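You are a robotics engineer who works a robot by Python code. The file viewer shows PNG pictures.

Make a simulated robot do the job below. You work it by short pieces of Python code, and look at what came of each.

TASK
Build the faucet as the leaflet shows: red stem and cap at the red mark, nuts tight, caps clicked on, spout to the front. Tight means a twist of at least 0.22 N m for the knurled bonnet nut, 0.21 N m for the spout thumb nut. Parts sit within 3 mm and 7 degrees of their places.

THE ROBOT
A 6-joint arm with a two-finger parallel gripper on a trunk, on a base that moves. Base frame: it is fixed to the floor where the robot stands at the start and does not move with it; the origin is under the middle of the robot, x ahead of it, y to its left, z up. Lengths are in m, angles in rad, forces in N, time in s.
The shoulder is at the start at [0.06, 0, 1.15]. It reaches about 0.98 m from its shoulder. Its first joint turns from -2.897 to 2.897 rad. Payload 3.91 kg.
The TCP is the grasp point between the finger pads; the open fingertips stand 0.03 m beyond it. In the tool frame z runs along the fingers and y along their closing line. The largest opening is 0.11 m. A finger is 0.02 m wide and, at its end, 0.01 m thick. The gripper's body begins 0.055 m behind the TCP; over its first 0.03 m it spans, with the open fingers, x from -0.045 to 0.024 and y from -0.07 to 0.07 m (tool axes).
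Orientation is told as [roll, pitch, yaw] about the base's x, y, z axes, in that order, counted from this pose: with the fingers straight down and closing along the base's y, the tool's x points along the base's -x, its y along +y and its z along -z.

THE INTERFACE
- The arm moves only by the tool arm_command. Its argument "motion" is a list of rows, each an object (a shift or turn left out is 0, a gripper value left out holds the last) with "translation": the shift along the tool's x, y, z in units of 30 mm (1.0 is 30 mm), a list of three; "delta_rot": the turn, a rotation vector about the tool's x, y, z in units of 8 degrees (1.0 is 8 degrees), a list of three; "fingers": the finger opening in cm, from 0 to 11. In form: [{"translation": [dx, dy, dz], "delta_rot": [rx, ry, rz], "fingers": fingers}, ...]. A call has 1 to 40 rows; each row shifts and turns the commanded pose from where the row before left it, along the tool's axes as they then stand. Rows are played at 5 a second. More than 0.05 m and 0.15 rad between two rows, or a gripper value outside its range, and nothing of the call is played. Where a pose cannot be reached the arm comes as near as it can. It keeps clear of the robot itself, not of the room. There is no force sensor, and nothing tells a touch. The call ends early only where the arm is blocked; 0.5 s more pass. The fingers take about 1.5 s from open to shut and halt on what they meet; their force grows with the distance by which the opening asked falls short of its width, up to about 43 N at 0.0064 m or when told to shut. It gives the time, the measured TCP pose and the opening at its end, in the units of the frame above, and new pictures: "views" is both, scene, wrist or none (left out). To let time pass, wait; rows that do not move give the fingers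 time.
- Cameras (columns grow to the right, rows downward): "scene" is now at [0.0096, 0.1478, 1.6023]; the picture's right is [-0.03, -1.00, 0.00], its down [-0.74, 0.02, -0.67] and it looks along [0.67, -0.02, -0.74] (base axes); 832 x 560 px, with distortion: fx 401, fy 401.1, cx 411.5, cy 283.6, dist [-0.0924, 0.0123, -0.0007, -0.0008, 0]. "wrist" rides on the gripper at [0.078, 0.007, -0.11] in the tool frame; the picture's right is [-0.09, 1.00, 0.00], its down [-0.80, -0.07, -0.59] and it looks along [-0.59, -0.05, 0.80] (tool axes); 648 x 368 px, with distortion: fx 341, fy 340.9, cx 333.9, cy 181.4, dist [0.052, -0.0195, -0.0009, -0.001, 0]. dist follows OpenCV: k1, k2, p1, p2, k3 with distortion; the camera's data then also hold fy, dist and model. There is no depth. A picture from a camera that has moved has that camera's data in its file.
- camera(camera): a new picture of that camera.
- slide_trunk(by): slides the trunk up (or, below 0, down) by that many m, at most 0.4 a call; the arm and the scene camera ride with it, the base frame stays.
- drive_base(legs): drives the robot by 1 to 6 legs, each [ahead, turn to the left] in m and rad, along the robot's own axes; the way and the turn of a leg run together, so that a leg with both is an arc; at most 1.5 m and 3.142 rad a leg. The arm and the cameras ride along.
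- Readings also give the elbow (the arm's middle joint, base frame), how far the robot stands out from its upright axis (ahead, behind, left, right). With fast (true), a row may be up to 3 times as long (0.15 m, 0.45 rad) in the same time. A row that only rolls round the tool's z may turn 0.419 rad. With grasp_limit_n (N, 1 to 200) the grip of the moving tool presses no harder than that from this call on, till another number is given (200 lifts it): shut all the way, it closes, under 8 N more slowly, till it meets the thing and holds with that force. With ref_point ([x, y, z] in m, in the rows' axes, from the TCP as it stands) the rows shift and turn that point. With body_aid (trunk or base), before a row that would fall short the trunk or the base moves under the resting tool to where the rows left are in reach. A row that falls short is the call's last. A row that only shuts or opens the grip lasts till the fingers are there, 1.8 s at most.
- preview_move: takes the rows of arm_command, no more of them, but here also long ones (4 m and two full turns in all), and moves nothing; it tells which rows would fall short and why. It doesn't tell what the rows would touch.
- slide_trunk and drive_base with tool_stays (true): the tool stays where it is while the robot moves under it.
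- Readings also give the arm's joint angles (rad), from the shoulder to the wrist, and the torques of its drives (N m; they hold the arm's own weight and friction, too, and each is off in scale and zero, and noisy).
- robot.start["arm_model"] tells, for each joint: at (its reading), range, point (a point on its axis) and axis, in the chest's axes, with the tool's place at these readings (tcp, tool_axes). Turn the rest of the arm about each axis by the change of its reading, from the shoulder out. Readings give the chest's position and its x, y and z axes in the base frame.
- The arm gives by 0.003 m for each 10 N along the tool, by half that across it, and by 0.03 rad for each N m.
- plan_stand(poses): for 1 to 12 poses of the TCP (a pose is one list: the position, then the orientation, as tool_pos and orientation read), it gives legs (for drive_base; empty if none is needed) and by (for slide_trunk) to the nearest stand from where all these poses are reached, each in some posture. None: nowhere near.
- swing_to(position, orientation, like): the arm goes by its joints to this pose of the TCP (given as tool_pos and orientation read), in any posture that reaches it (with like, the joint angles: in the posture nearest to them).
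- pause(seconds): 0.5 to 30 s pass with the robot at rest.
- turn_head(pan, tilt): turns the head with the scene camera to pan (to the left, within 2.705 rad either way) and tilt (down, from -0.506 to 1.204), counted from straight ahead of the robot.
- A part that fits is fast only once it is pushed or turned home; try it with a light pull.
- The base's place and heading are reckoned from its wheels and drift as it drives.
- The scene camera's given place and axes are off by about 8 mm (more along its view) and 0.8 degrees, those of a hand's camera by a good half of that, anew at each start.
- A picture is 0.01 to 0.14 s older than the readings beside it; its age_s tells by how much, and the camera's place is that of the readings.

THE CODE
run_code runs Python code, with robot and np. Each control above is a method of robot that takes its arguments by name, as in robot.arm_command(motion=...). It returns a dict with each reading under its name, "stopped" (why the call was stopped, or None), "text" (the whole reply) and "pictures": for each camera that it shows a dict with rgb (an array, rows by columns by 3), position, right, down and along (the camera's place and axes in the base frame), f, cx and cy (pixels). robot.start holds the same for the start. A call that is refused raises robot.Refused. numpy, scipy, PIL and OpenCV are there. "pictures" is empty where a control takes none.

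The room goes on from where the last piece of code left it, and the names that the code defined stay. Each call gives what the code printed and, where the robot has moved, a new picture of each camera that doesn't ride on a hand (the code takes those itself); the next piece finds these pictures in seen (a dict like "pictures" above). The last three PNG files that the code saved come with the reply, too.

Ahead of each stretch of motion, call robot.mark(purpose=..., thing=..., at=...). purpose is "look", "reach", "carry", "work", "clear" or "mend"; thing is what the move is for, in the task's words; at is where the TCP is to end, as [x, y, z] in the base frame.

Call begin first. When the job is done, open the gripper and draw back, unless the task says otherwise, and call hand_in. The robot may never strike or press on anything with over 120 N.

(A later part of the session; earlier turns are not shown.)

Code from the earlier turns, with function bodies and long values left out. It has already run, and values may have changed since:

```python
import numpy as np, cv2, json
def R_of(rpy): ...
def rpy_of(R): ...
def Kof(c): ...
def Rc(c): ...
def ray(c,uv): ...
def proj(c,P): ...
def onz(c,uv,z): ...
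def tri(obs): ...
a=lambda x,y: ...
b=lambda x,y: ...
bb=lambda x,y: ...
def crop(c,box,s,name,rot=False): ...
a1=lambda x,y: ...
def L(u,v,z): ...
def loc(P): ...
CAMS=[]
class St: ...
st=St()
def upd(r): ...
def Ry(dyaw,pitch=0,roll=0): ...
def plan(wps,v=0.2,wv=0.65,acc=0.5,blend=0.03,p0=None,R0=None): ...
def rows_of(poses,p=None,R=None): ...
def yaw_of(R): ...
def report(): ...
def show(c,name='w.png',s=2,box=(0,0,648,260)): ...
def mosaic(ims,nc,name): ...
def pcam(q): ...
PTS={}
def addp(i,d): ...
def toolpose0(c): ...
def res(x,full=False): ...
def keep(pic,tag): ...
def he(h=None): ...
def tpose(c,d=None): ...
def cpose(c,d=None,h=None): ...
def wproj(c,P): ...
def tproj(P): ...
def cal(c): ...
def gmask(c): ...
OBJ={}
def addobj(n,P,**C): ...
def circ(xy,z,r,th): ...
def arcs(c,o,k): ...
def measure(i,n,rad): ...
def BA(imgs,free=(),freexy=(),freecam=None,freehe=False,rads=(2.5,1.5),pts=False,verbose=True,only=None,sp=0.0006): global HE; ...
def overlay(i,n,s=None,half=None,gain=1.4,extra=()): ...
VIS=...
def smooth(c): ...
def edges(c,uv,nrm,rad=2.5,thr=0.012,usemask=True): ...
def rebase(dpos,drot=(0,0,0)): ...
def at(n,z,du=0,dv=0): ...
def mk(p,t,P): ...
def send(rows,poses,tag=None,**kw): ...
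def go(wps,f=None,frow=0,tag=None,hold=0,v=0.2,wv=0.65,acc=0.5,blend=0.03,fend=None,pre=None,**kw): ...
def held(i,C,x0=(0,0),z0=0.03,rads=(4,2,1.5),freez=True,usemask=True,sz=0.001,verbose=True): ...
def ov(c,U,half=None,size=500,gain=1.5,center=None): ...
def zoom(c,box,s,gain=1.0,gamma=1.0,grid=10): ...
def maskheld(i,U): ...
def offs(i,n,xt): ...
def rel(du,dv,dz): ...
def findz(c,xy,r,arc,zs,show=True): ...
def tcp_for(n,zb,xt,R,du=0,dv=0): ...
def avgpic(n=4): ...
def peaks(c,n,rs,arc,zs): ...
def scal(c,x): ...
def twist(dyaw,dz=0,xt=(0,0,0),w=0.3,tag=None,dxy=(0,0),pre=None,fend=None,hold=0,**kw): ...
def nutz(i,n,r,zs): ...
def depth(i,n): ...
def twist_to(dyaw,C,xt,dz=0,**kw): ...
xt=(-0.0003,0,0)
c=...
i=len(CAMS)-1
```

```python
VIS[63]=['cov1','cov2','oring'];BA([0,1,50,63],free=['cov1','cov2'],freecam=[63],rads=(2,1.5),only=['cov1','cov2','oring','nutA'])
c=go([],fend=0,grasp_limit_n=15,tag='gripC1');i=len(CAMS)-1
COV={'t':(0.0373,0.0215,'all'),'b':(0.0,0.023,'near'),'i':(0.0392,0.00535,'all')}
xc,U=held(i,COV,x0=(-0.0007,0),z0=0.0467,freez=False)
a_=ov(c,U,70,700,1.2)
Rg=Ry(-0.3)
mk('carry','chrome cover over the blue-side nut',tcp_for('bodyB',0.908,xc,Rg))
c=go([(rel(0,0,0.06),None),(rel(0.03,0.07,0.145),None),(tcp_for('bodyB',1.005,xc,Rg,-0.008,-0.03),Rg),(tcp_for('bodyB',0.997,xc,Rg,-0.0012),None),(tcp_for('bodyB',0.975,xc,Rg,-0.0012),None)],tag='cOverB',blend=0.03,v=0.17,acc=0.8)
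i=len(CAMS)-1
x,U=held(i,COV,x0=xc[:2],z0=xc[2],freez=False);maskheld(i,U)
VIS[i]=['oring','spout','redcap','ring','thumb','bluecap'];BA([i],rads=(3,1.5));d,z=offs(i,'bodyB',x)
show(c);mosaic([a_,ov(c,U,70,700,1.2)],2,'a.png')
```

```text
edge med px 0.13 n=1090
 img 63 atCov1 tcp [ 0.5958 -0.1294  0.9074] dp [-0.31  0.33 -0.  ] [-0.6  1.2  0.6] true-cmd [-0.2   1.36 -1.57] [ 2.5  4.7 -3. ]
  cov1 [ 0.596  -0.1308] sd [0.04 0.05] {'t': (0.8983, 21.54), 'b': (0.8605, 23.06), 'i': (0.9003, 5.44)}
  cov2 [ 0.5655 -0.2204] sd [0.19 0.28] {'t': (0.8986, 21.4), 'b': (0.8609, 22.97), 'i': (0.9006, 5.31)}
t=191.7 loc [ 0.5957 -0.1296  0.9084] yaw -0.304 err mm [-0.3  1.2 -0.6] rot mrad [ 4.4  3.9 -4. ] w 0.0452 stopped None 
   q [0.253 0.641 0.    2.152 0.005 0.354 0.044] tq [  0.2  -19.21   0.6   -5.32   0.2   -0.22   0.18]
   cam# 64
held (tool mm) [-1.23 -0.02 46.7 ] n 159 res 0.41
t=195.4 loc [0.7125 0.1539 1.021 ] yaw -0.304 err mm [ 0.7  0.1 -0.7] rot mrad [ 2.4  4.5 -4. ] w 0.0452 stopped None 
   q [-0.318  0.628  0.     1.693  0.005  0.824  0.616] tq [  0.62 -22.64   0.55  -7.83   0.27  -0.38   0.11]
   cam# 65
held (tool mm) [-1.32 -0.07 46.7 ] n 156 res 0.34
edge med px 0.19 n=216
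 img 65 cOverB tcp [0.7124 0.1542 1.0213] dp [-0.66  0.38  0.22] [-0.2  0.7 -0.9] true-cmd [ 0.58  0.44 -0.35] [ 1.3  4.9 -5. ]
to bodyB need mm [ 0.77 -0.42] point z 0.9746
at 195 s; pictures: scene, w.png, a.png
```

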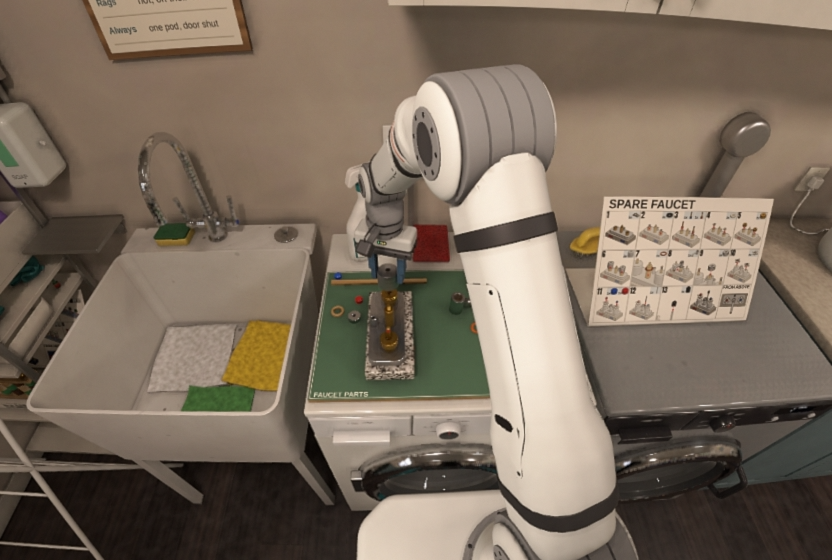

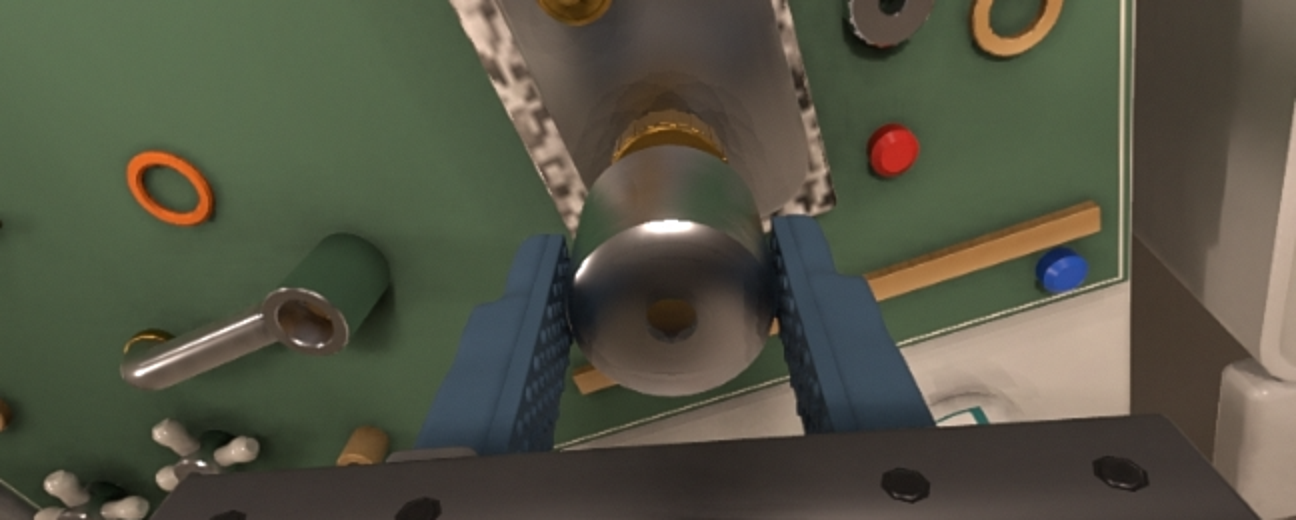

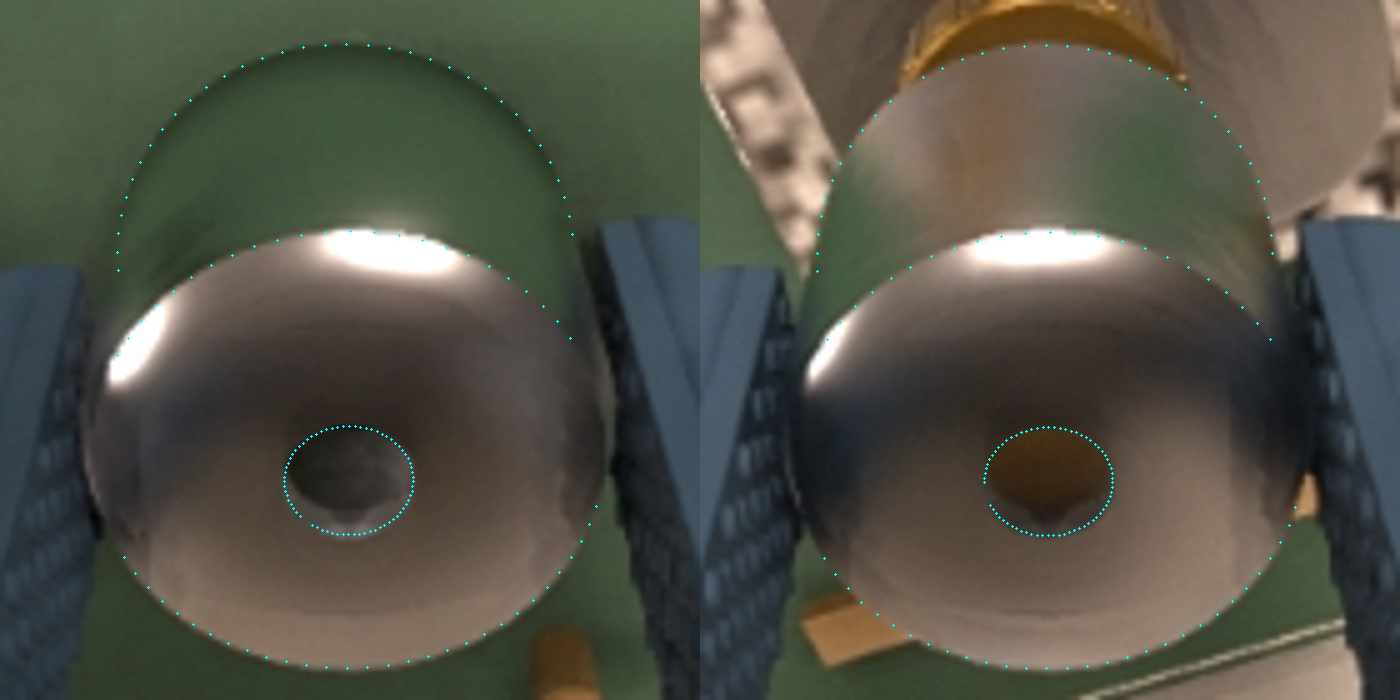

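```python
addobj('nutOnB',at('bodyB',0),t=(0.9398,0.0177,'near'),b=(0.9262,0.018,'near'))
overlay(65,'nutOnB',600,half=40).save('b.png')
findz(CAMS[65],OBJ['bodyB']['xy'],0.013,-0.9,np.arange(0.903,0.911,0.0001));findz(CAMS[65],OBJ['bodyB']['xy'],0.018,-0.8,np.arange(0.92,0.935,0.0001))
p0=rel(0.0007,-0.0004,0)*[1,1,0]
c=go([(p0+[0,0,1.005],None),(p0+[0,0,0.9532],None)],v=0.04,acc=0.7,blend=0.003,tag='cDownB')
i=len(CAMS)-1
x,U=held(i,{k:COV[k] for k in 'tb'},x0=xc[:2],z0=xc[2],freez=False)
VIS[i]=['oring','spout','redcap','ring','thumb','bluecap'];BA([i],rads=(3,1.5));d,z=offs(i,'bodyB',x)
show(c)
```

```text
[(0.9075, 0.042)]
[(0.9262, 0.058), (0.9209, 0.011)]
t=198.1 loc [0.7123 0.1529 0.9546] yaw -0.304 err mm [-0.2 -0.5  1.4] rot mrad [ 4.4  3.9 -4. ] w 0.0452 stopped None 
   q [-0.316  0.737  0.     1.712  0.007  0.696  0.614] tq [  0.05 -19.42   0.85  -6.63   0.17  -0.44   0.22]
   cam# 66
held (tool mm) [-1.39 -0.02 46.7 ] n 79 res 0.43
edge med px 0.24 n=261
 img 66 cDownB tcp [0.7125 0.1532 0.9557] dp [0.13 0.06 0.54] [-0.6  0.2 -0.8] true-cmd [ 0.03 -0.16  2.49] [ 3.   4.1 -5.8]
to bodyB need mm [0.51 0.47] point z 0.9090
at 198 s; pictures: scene, b.png, w.png
```

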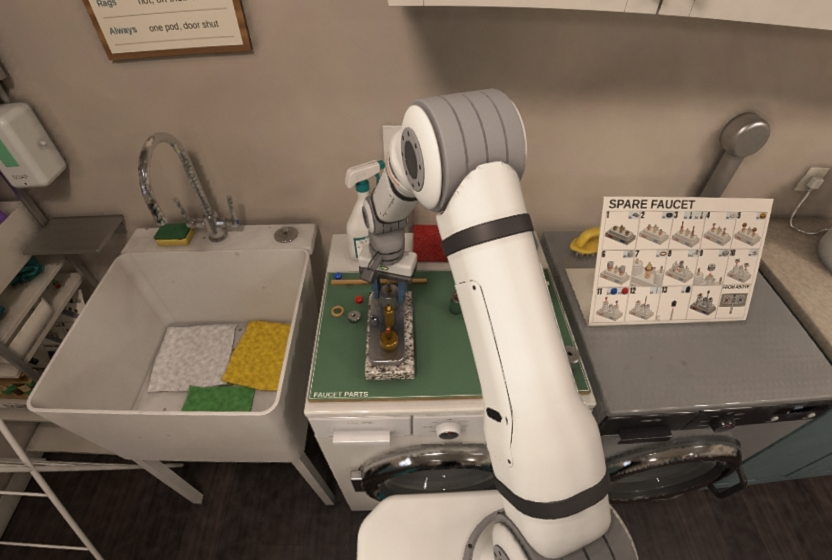

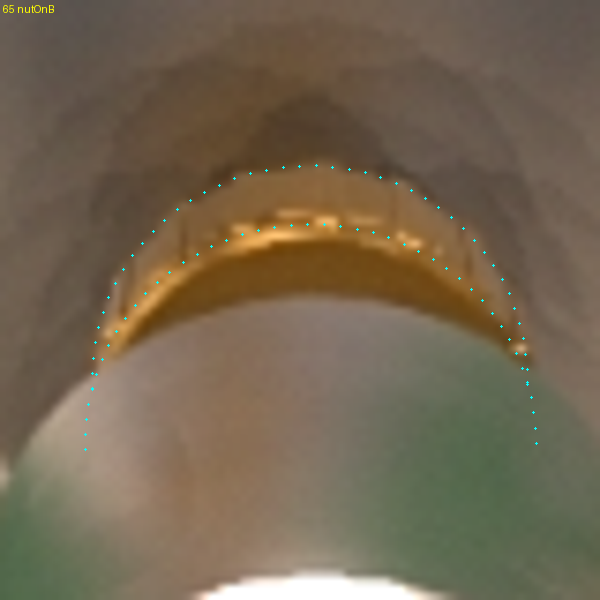

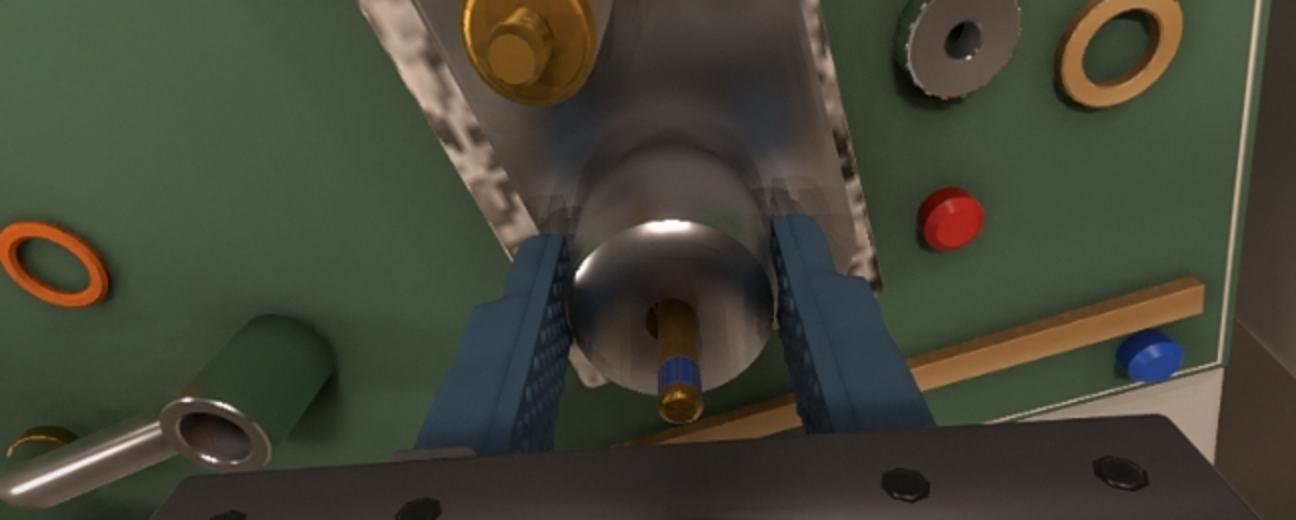

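```python
mk('clear','chrome cover',rel(0,0,0.065))
go([(rel(0,0,0.005),None)],pre=5.7,v=0.05)
mk('reach','chrome cover (second)',at('cov2',0.909))
c=go([(rel(0,0,0.062),None),(at('cov2',1.0,0.01,0.03),Ry(-0.3)),(at('cov2',0.975,0,-0.001),None),(at('cov2',0.909,0,-0.001),None)],tag='atCov2',blend=0.03,v=0.18,acc=0.8)
i=len(CAMS)-1;VIS[i]=['cov2'];BA([i],rads=(4,1.5));d,z=offs(i,'cov2',[0,0,0.02])
show(c)
```

```text
t=199.6 loc [0.7134 0.1542 0.9581] yaw -0.304 err mm [ 0.9  0.8 -0.1] rot mrad [ 4.4  3.9 -4. ] w 0.0572 stopped None 
   q [-0.318  0.735  0.     1.71   0.007  0.702  0.614] tq [  0.52 -23.09   0.82  -7.2    0.21  -0.25   0.11]
t=203.8 loc [ 0.5638 -0.2211  0.907 ] yaw -0.304 err mm [-1.7  0.3 -2. ] rot mrad [ 4.4  3.9 -4. ] w 0.0572 stopped None 
   q [ 0.476  0.644  0.     2.142  0.002  0.361 -0.175] tq [  0.54 -19.04   0.6   -5.02   0.12  -0.38   0.18]
   cam# 67
edge med px 0.18 n=163
 img 67 atCov2 tcp [ 0.5646 -0.2199  0.9078] dp [ 0.5   1.01 -0.41] [0.  0.3 0. ] true-cmd [-0.92  1.5  -1.17] [ 3.8  4.9 -3.9]
to cov2 need mm [ 1.01 -0.58] point z 0.8878
at 204 s; pictures: scene, w.png
```

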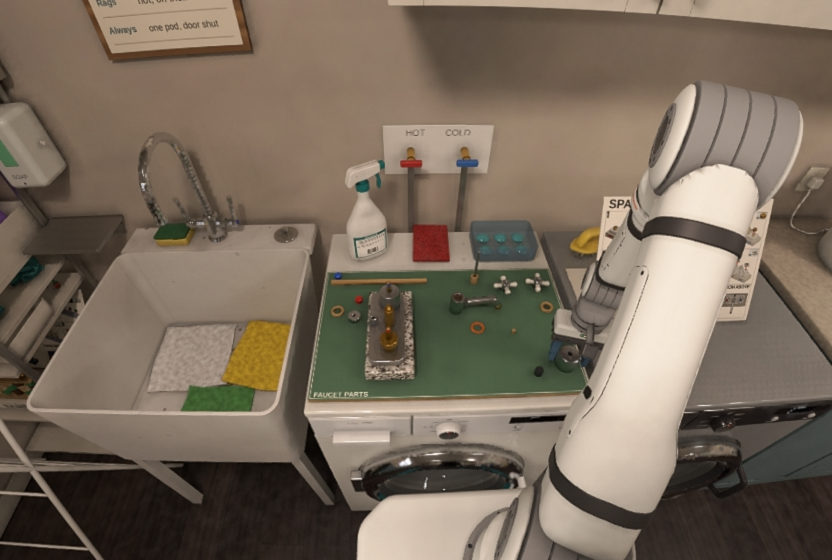

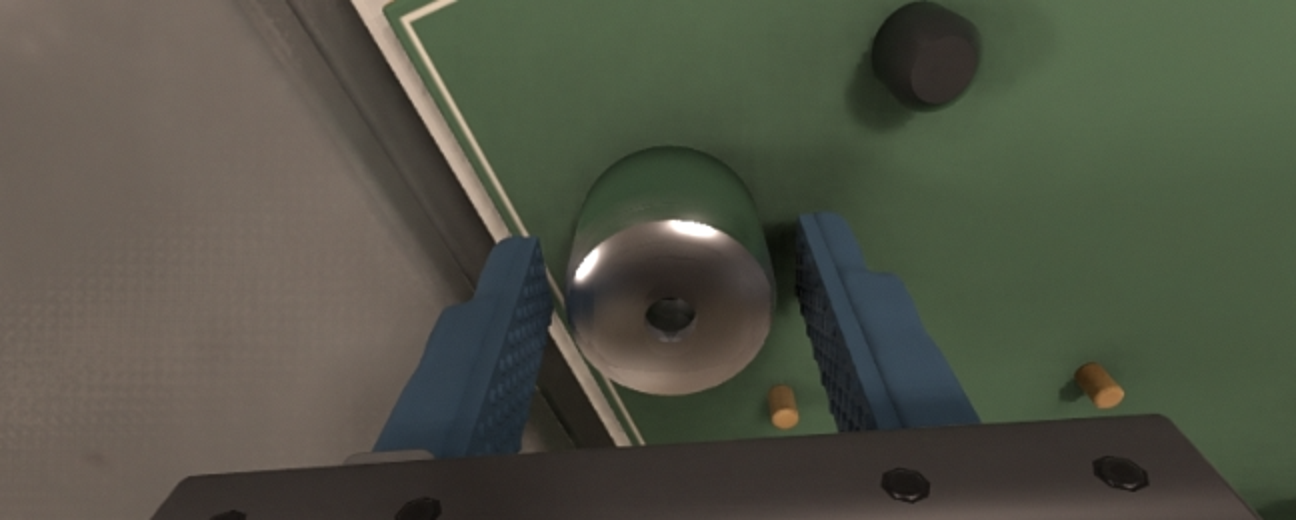

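```python
c=go([],fend=0,grasp_limit_n=15,tag='gripC2');i=len(CAMS)-1
xc,U=held(i,COV,x0=(-0.0012,0),z0=0.0467,freez=False)
Rg=Ry(0.0)
mk('carry','chrome cover over the red-side nut',tcp_for('bodyR',0.908,xc,Rg))
c=go([(rel(0,0,0.05),None),(rel(0.01,0.1,0.14),None),(tcp_for('bodyR',1.005,xc,Rg,-0.002,-0.03),Rg),(tcp_for('bodyR',0.997,xc,Rg,-0.0005),None),(tcp_for('bodyR',0.975,xc,Rg,-0.0005),None)],tag='cOverR',blend=0.03,v=0.18,acc=0.8)
i=len(CAMS)-1
x,U=held(i,COV,x0=xc[:2],z0=xc[2],freez=False);maskheld(i,U)
VIS[i]=['oring','spout','ring','thumb'];BA([i],rads=(3,1.5));d,z=offs(i,'bodyR',x)
addobj('nutOnR',at('bodyR',0),t=(0.9398,0.0177,'near'),b=(0.9262,0.018,'near'))
show(c);mosaic([ov(c,U,70,600,1.2),overlay(i,'nutOnR',600,half=40)],2,'a.png')
```

```text
t=205.2 loc [ 0.5635 -0.2211  0.9068] yaw -0.306 err mm [-2.   0.3 -2.2] rot mrad [ 2.9 -0.9 -6. ] w 0.0441 stopped None 
   q [ 0.478  0.642  0.     2.145  0.009  0.354 -0.183] tq [  0.91 -18.76   0.8   -4.52   0.2   -0.3    0.16]
   cam# 68
held (tool mm) [-1.95 -0.01 46.7 ] n 153 res 0.28
t=209.3 loc [0.5929 0.1556 1.0212] yaw -0.004 err mm [ 1.   0.5 -0.5] rot mrad [-3.  2. -4.] w 0.0442 stopped None 
   q [-0.405  0.421  0.     2.077 -0.002  0.646  0.408] tq [  0.69 -17.11   0.91  -7.28   0.25  -0.26   0.15]
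   cam# 69
held (tool mm) [-1.99 -0.02 46.7 ] n 155 res 0.24
edge med px 0.21 n=101
 img 69 cOverR tcp [0.593  0.1554 1.0211] dp [ 0.37 -0.31 -0.54] [-0.3  0.2  0. ] true-cmd [ 1.1   0.29 -0.62] [-2.7  1.1 -3.9]
to bodyR need mm [-0.6  -0.14] point z 0.9744
at 209 s; pictures: scene, w.png, a.png
```

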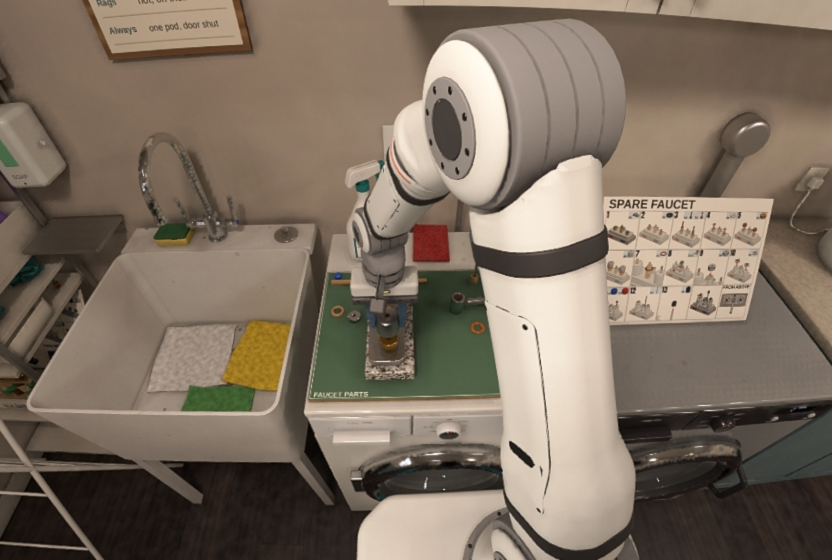

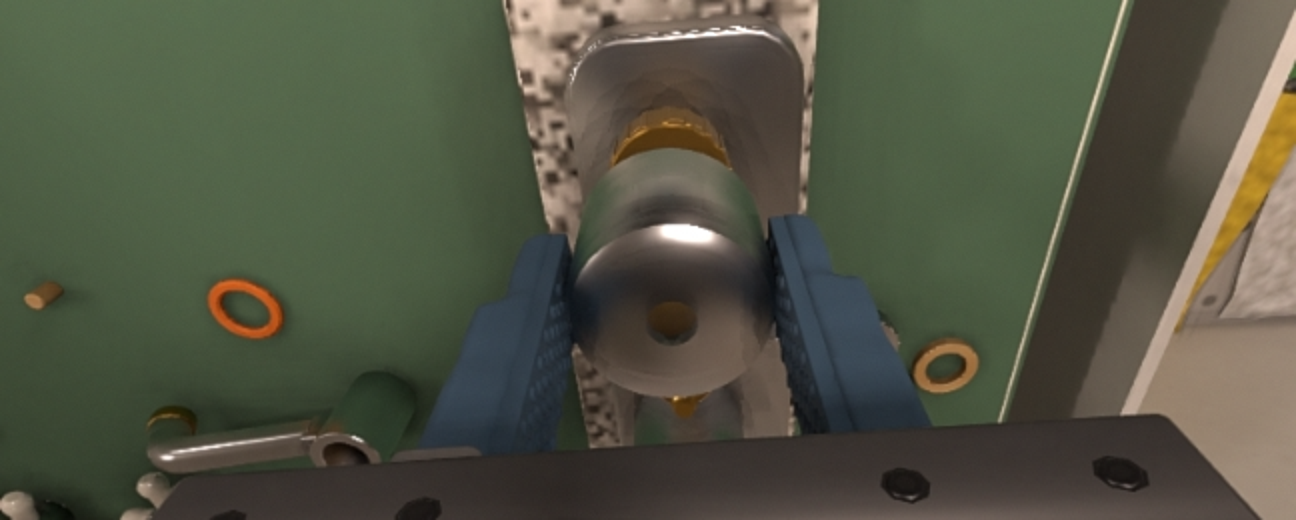

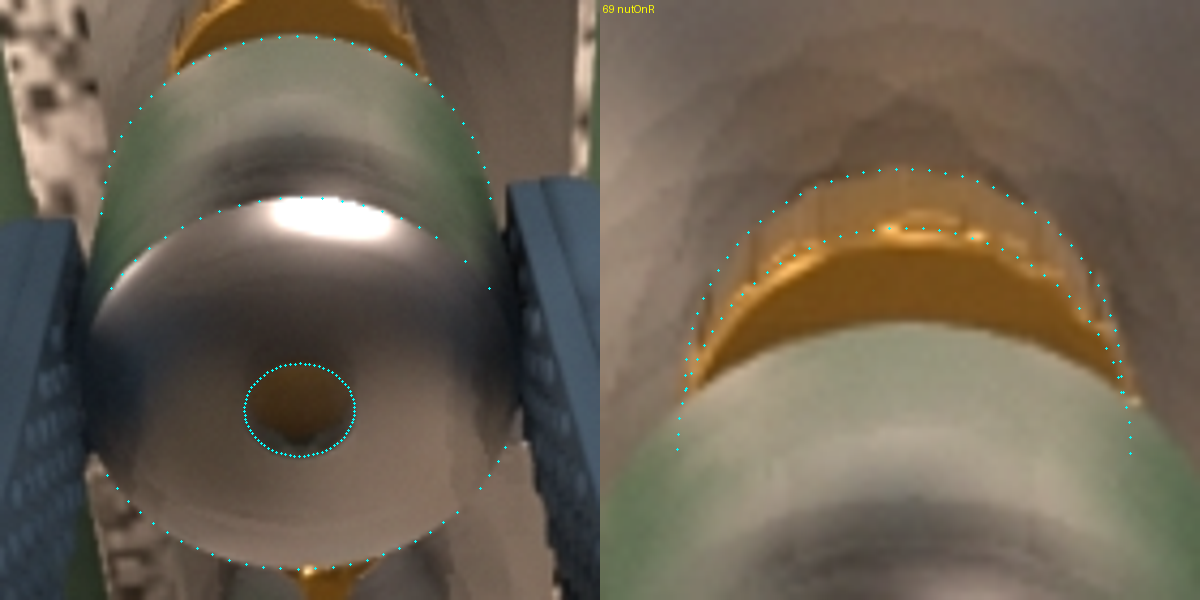

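```python
p0=rel(-0.0004,0.0,0)*[1,1,0]
c=go([(p0+[0,0,1.005],None),(p0+[0,0,0.9532],None)],v=0.04,acc=0.7,blend=0.003,tag='cDownR')
i=len(CAMS)-1
x,U=held(i,{k:COV[k] for k in 'tb'},x0=xc[:2],z0=xc[2],freez=False)
VIS[i]=['oring','ring','thumb'];BA([i],rads=(3,1.5));d,z=offs(i,'bodyR',x)
show(c)
# post: size from the close pictures
addobj('post',L(0.6543,0.1542,0),o=(0.9565,0.0098,'far'),s=(0.9685,0.0032,'all'),f=(0.9076,0.0098,'near'))
mosaic([overlay(j,'post',400) for j in (38,39,66,9,25,35,53,3)],4,'a.png')
```

```text
t=211.9 loc [0.5928 0.1552 0.9557] yaw -0.004 err mm [1.3 0.1 2.5] rot mrad [-1. -2. -4.] w 0.0444 stopped None 
   q [-0.405  0.557  0.     2.098 -0.002  0.487  0.408] tq [ -0.86 -13.2    0.64  -3.2    0.32  -0.06   0.17]
   cam# 70
held (tool mm) [-2.14 -0.08 46.7 ] n 79 res 0.18
edge med px 0.13 n=83
 img 70 cDownR tcp [0.5932 0.1551 0.9554] dp [ 0.3  -0.02  0.15] [-0.  -0.   0.2] true-cmd [1.67 0.   2.21] [-0.9 -1.5 -4.3]
to bodyR need mm [-1.03  0.11] point z 0.9087
at 212 s; pictures: scene, w.png, a.png
```

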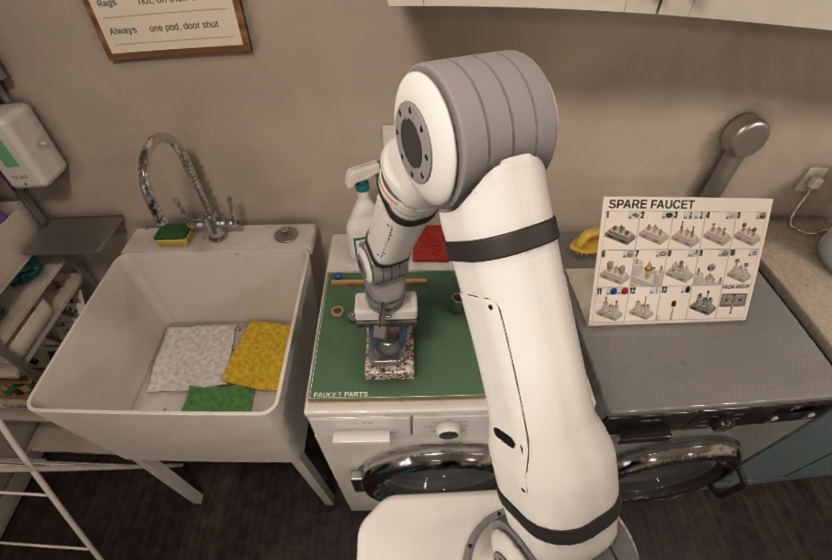

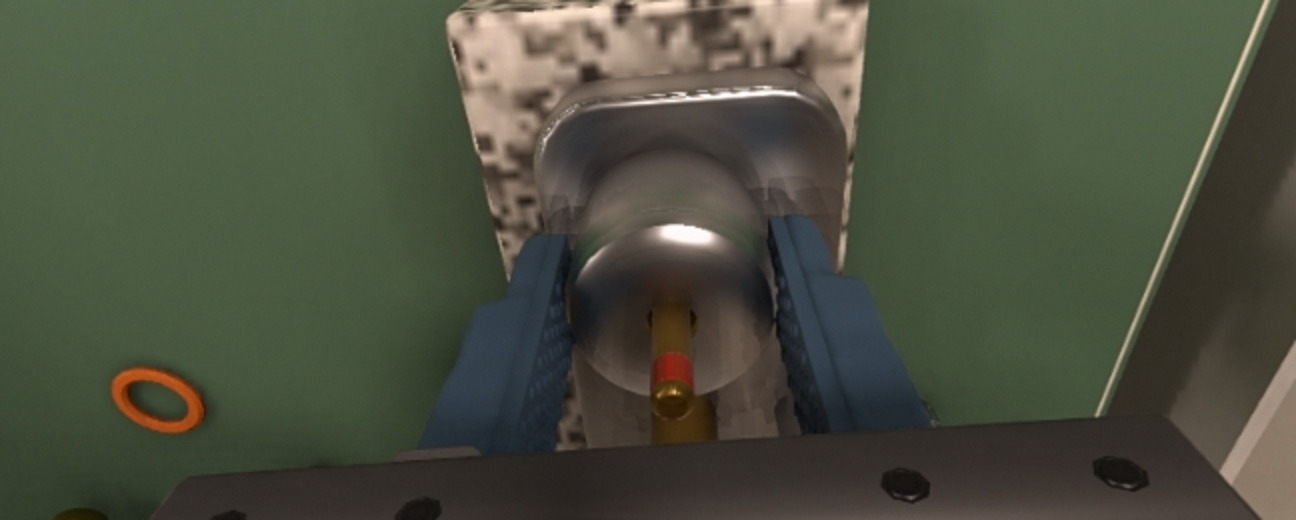

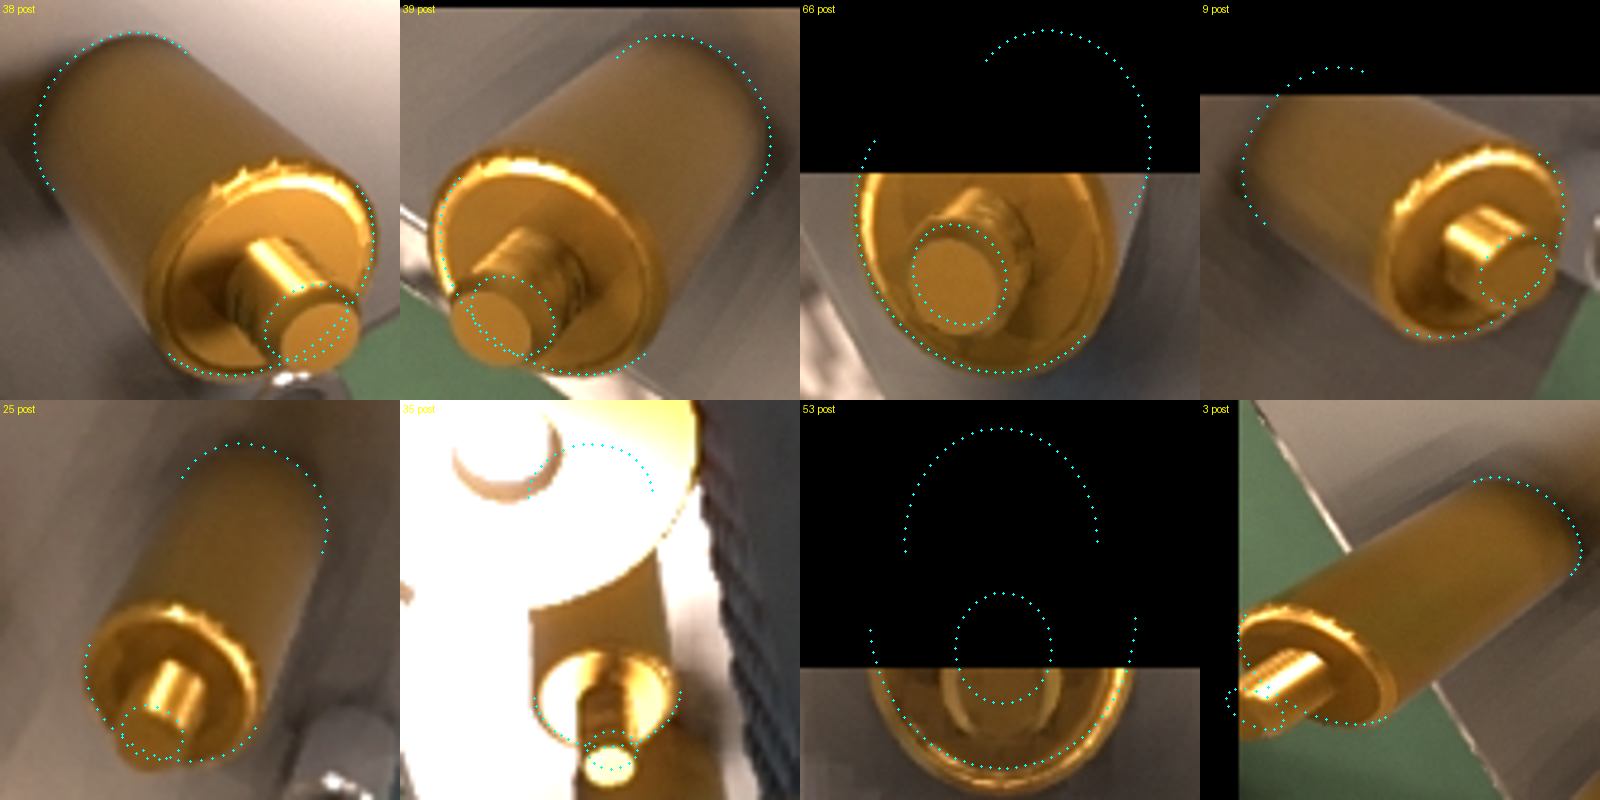

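```python
addobj('post',L(0.6543,0.1542,0),o=(0.9567,0.0101,'far'),s=(0.9708,0.0030,'all'),f=(0.9076,0.0100,'near'))
for j in (38,39,66,9,25): VIS[j]=[n for n in VIS[j] if n!='post']+['post']
BA([38,39,66,9,25],free=['post'],freecam=[38,39,66],rads=(2.5,1.5),only=['post','guide','thumb','ring','redcap','oring','spout'])
mk('clear','chrome cover',rel(0,0,0.065))
go([(rel(0,0,0.005),None)],pre=5.7,v=0.05)
mk('reach','orange O-ring',at('oring',0.8915))
ps=[(rel(0,0,0.062),None),(at('oring',0.995,-0.005,0.03),Ry(0.78)),(at('oring',0.965),None),(at('oring',0.915),None)]
c=go(ps,f=4.2,frow=5,tag='hoverO',blend=0.03,v=0.17,acc=0.8)
i=len(CAMS)-1;VIS[i]=['oring','spout'];BA([i],rads=(4,1.5));d,z=offs(i,'oring',[0,0,0.03])
show(c);mosaic([overlay(j,'post',400) for j in (38,39,66,25)],4,'a.png')
```

```text
edge med px 0.21 n=884
 img 38 turnB1 tcp [0.7139 0.1526 0.9612] dp [ 0.5   0.27 -0.5 ] [ 0.4 -0.3  0.4] true-cmd [1.91 0.05 1.21] [ 5.9 -4.1  1.5]
 img 39 turnB2 tcp [0.7138 0.1541 0.9609] dp [ 0.31  0.85 -0.46] [0.1 0.1 1.8] true-cmd [1.98 0.51 1.17] [-1.5  1.   1.8]
 img 66 cDownB tcp [0.7125 0.1533 0.9557] dp [0.09 0.12 0.53] [-0.8 -0.1 -0.8] true-cmd [-0.   -0.1   2.49] [ 2.8  3.9 -5.8]
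  post [0.6544 0.1543] sd [0.05 0.08] {'o': (0.9568, 9.97), 's': (0.9715, 2.99), 'f': (0.9086, 9.92)}
t=213.3 loc [0.592  0.1557 0.9575] yaw -0.004 err mm [ 0.5  0.6 -0.7] rot mrad [-1. -4. -4.] w 0.0573 stopped None 
   q [-0.407  0.55   0.     2.101 -0.002  0.489  0.41 ] tq [  0.12 -17.77   0.73  -5.81   0.19  -0.21   0.17]
t=216.6 loc [ 0.6683 -0.0442  0.914 ] yaw 0.772 err mm [-0.2  0.7 -1. ] rot mrad [ 4.3  2.8 -8. ] w 0.0423 stopped None 
   q [ 0.045  0.705  0.     1.96   0.009  0.482 -0.827] tq [  0.4  -21.47   0.62  -5.99   0.12  -0.39   0.21]
   cam# 71
edge med px 0.20 n=151
 img 71 hoverO tcp [ 0.6687 -0.044   0.9138] dp [-0.43  0.06 -0.61] [-0.   0.1 -0. ] true-cmd [ 0.23  0.88 -1.17] [ 5.   2.9 -8.7]
to oring need mm [-0.14 -1.03] point z 0.8838
at 217 s; pictures: scene, w.png, a.png
```

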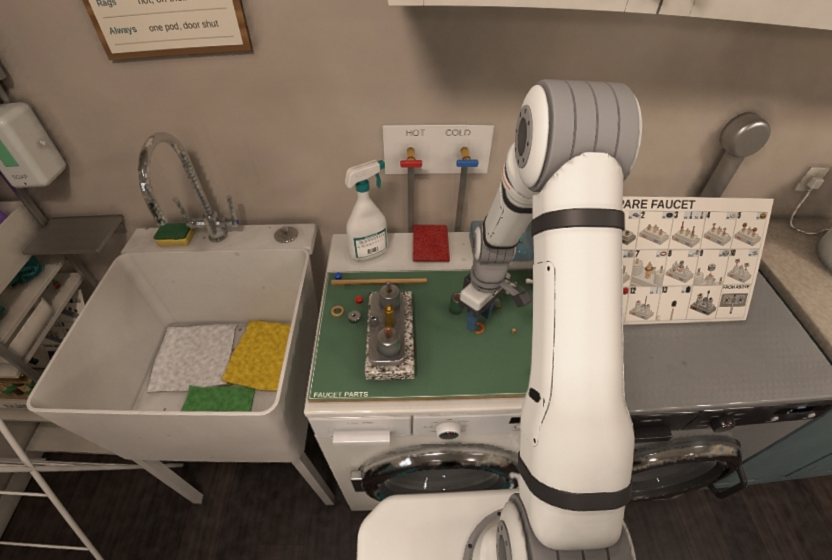

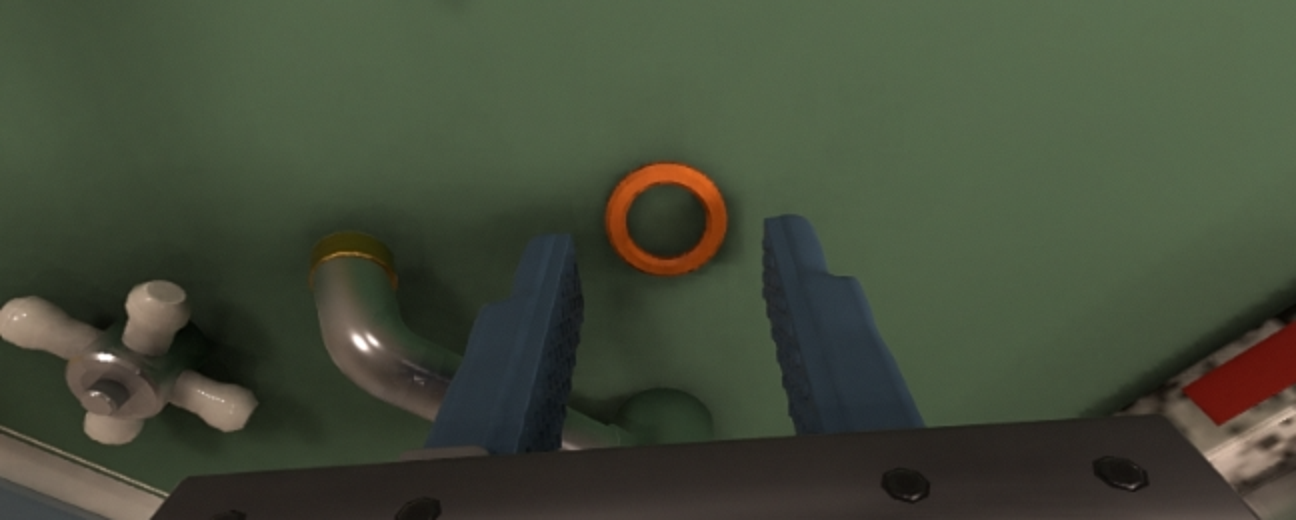

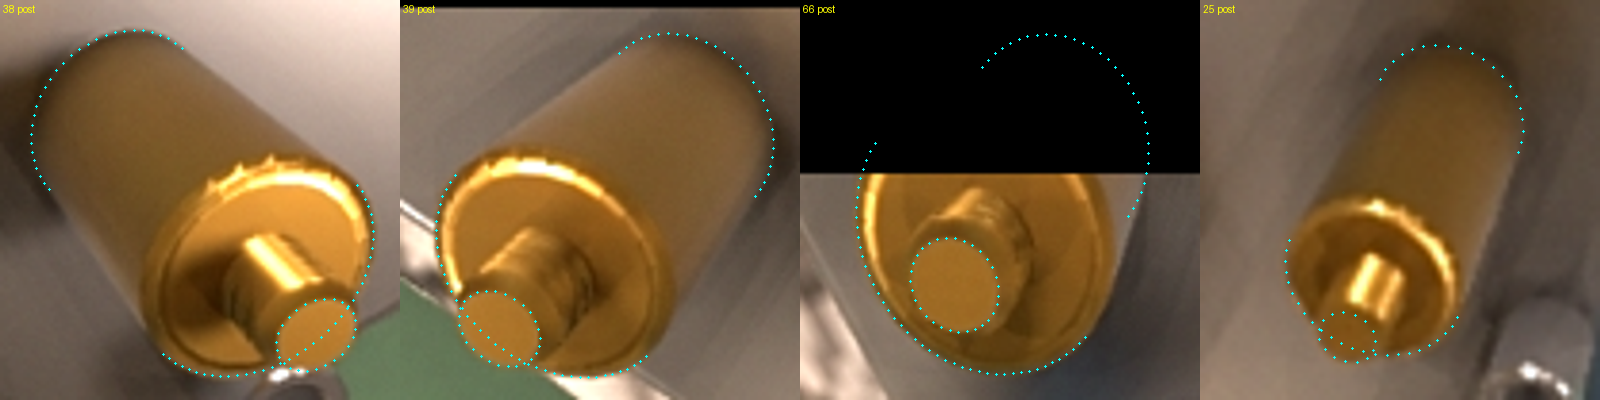

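```python
c=go([(st.cp*[1,1,0]+L(-0.0001,-0.0008,0.8915),None)],v=0.06,hold=1,fend=0,grasp_limit_n=10,tag='gripO');i=len(CAMS)-1
ORG={'t':(0.0032,0.0151,'far'),'b':(0.001,0.0151,'near'),'i':(0.0032,0.0108,'near'),'ib':(0.001,0.0108,'far')}
xo,U=held(i,ORG,x0=(0,0),z0=0.0305)
a_=ov(c,U,50,700,1.2)
Rg=Ry(0.78)
mk('carry','O-ring onto the centre post',tcp_for('post',0.909,xo,Rg))
c=go([(rel(0,0,0.07),None),(tcp_for('post',0.995,xo,Rg,0.0,-0.04),Rg),(tcp_for('post',0.988,xo,Rg,-0.001),None),(tcp_for('post',0.968,xo,Rg,-0.001),None)],tag='oOver',blend=0.03,v=0.15,acc=0.8)
i=len(CAMS)-1
x,U=held(i,ORG,x0=xo[:2],z0=xo[2])
show(c);mosaic([a_,ov(c,U,50,700,1.2)],2,'a.png')
```

```text
t=219.2 loc [ 0.6688 -0.0445  0.8915] yaw 0.779 err mm [0.4 1.2 0. ] rot mrad [ 0.  0. -1.] w 0.0300 stopped None 
   q [ 0.049  0.75   0.     1.958  0.     0.433 -0.829] tq [  0.3  -19.65   0.73  -5.15   0.05  -0.41   0.22]
   cam# 72
held (tool mm) [-0.5 -0.2 30.4] n 122 res 0.47
t=222.5 loc [0.6548 0.1532 0.9974] yaw 0.779 err mm [ 1.9 -0.8 -1. ] rot mrad [-1.4  1.4 -1. ] w 0.0299 stopped None 
   q [-0.356  0.564  0.     1.902 -0.002  0.677 -0.422] tq [  0.78 -20.4    0.78  -7.06   0.26  -0.39   0.13]
   cam# 73
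held (tool mm) [-1.03  0.07 31.25] n 124 res 0.31
at 223 s; pictures: scene, w.png, a.png
```

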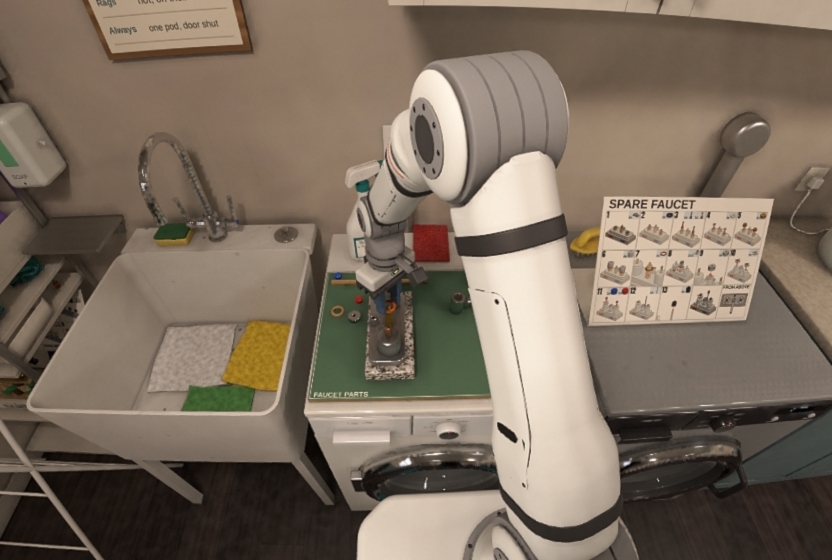

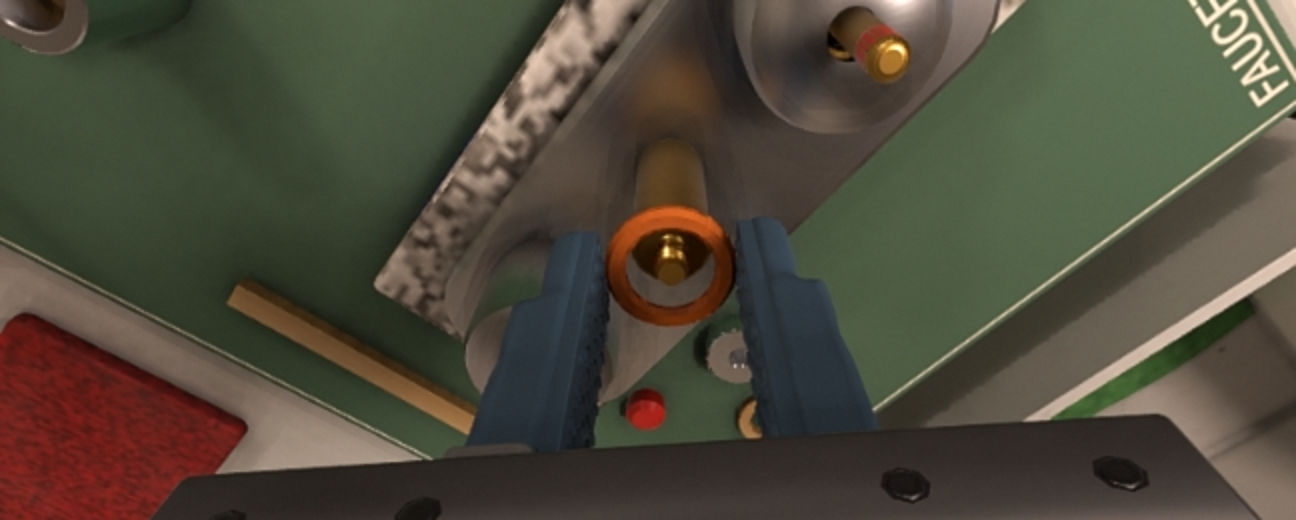

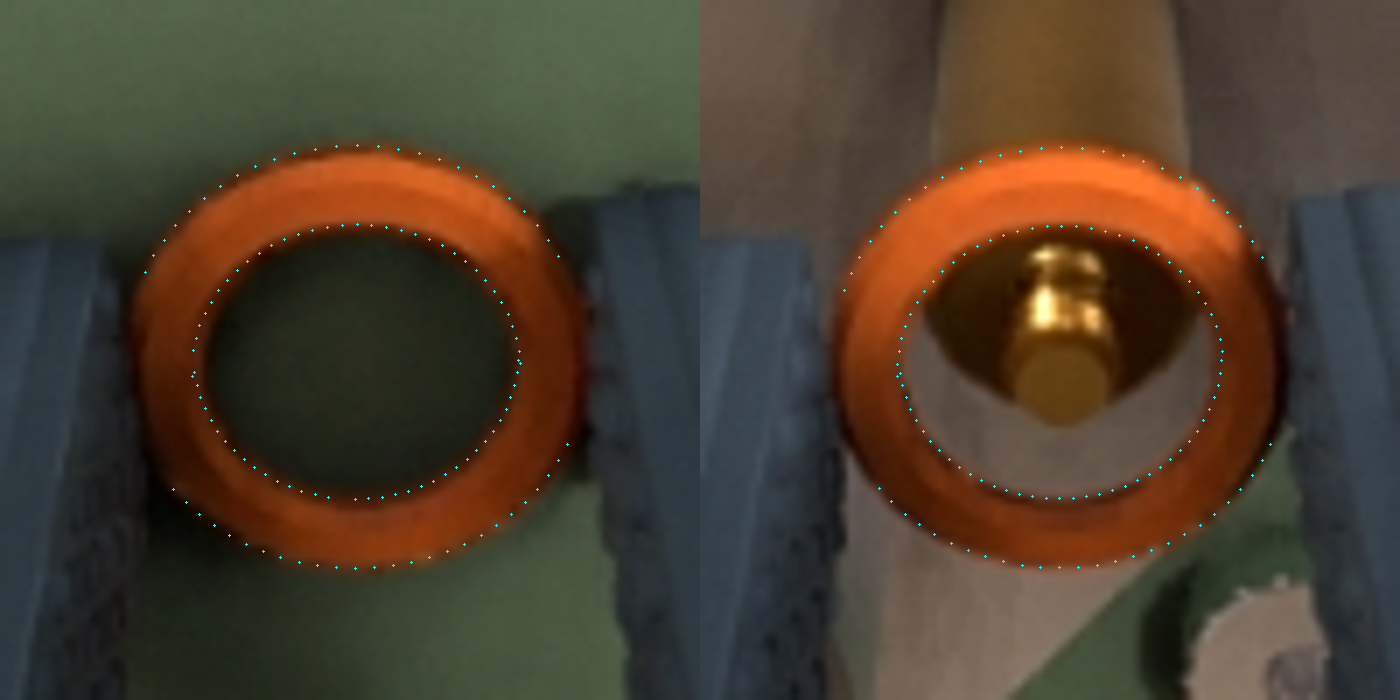

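```python
i=73
m=gmask(c).copy();th=np.arange(72)*np.pi/36
def ringpx(x,r,h): return tproj(np.stack([x[0]+r*np.cos(th),x[1]+r*np.sin(th),np.full(72,x[2]-h)],-1))
def maskring(i,x,ro,ri,h):
    m=np.zeros((368,648),np.uint8);cv2.fillConvexPoly(m,cv2.convexHull(np.round(np.r_[ringpx(x,ro,0),ringpx(x,ro,h)]).astype(np.int32)),1)
    cv2.fillConvexPoly(m,np.round(ringpx(x,ri,h/2)).astype(np.int32),0);CAMS[i]['mask']=np.maximum(gmask(CAMS[i]),m)
xo=np.array([-0.00085,0,0.0309])
maskring(i,xo,0.016,0.0095,0.004)
VIS[i]=['post','redcap','thumb','spout'];BA([i],rads=(3,1.5));d,z=offs(i,'post',xo)
mosaic([overlay(i,'post',600),overlay(i,'topR',600,half=30)],2,'a.png')
```

```text
edge med px 0.24 n=125
 img 73 oOver tcp [0.6543 0.1538 0.9973] dp [-0.22 -0.04 -0.06] [ 0.4 -0.2 -0.2] true-cmd [ 1.37 -0.26 -1.13] [-0.2  0.2 -3. ]
to post need mm [-0.48 -0.12] point z 0.9664
at 223 s; pictures: a.png
```

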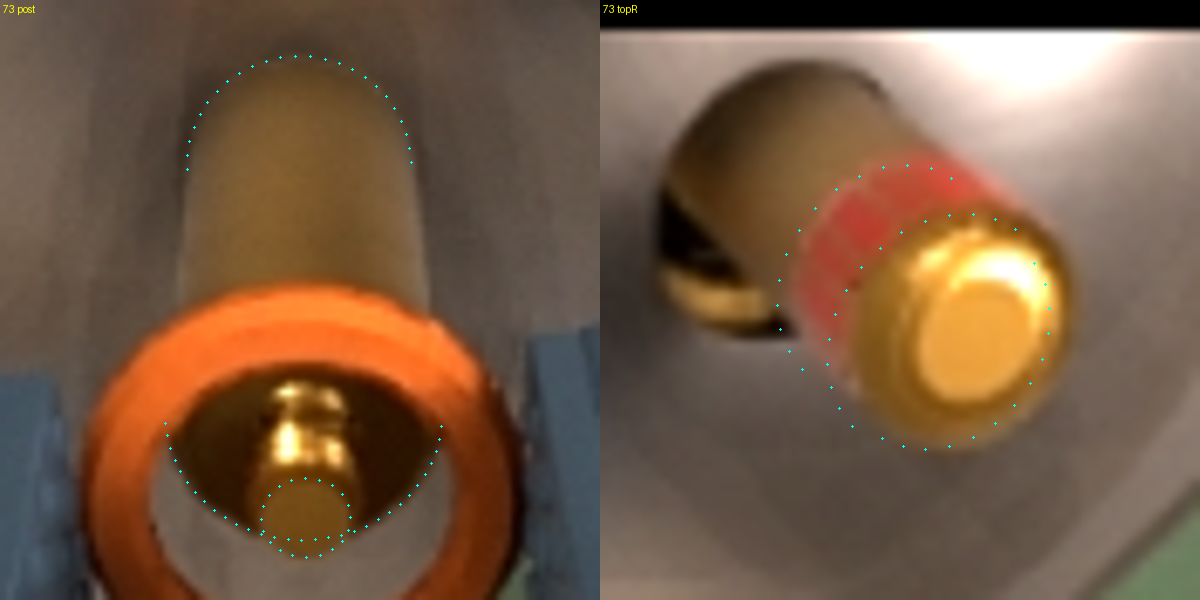

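```python
p0=rel(-0.0004,-0.0001,0)*[1,1,0]
c=go([(p0+[0,0,0.993],None),(p0+[0,0,0.984],None),(p0+L(0.0002,0,0.9392),None)],v=0.035,acc=0.7,blend=0.002,tag='oDown')
i=len(CAMS)-1
x,U=held(i,{k:ORG[k] for k in 'tb'},x0=xo[:2],z0=xo[2])
show(c);ov(c,U,55,700,1.4).save('a.png')
```

```text
t=225.1 loc [0.6532 0.1559 0.9401] yaw 0.779 err mm [0.4 1.9 0.9] rot mrad [ 0.  0. -1.] w 0.0294 stopped None 
   q [-0.358  0.672  0.     1.915  0.     0.555 -0.422] tq [ -0.77 -18.91   0.91  -4.77   0.41  -0.05   0.19]
   cam# 74
held (tool mm) [-1.48 -0.2  30.86] n 32 res 0.42
at 225 s; pictures: scene, w.png, a.png
```

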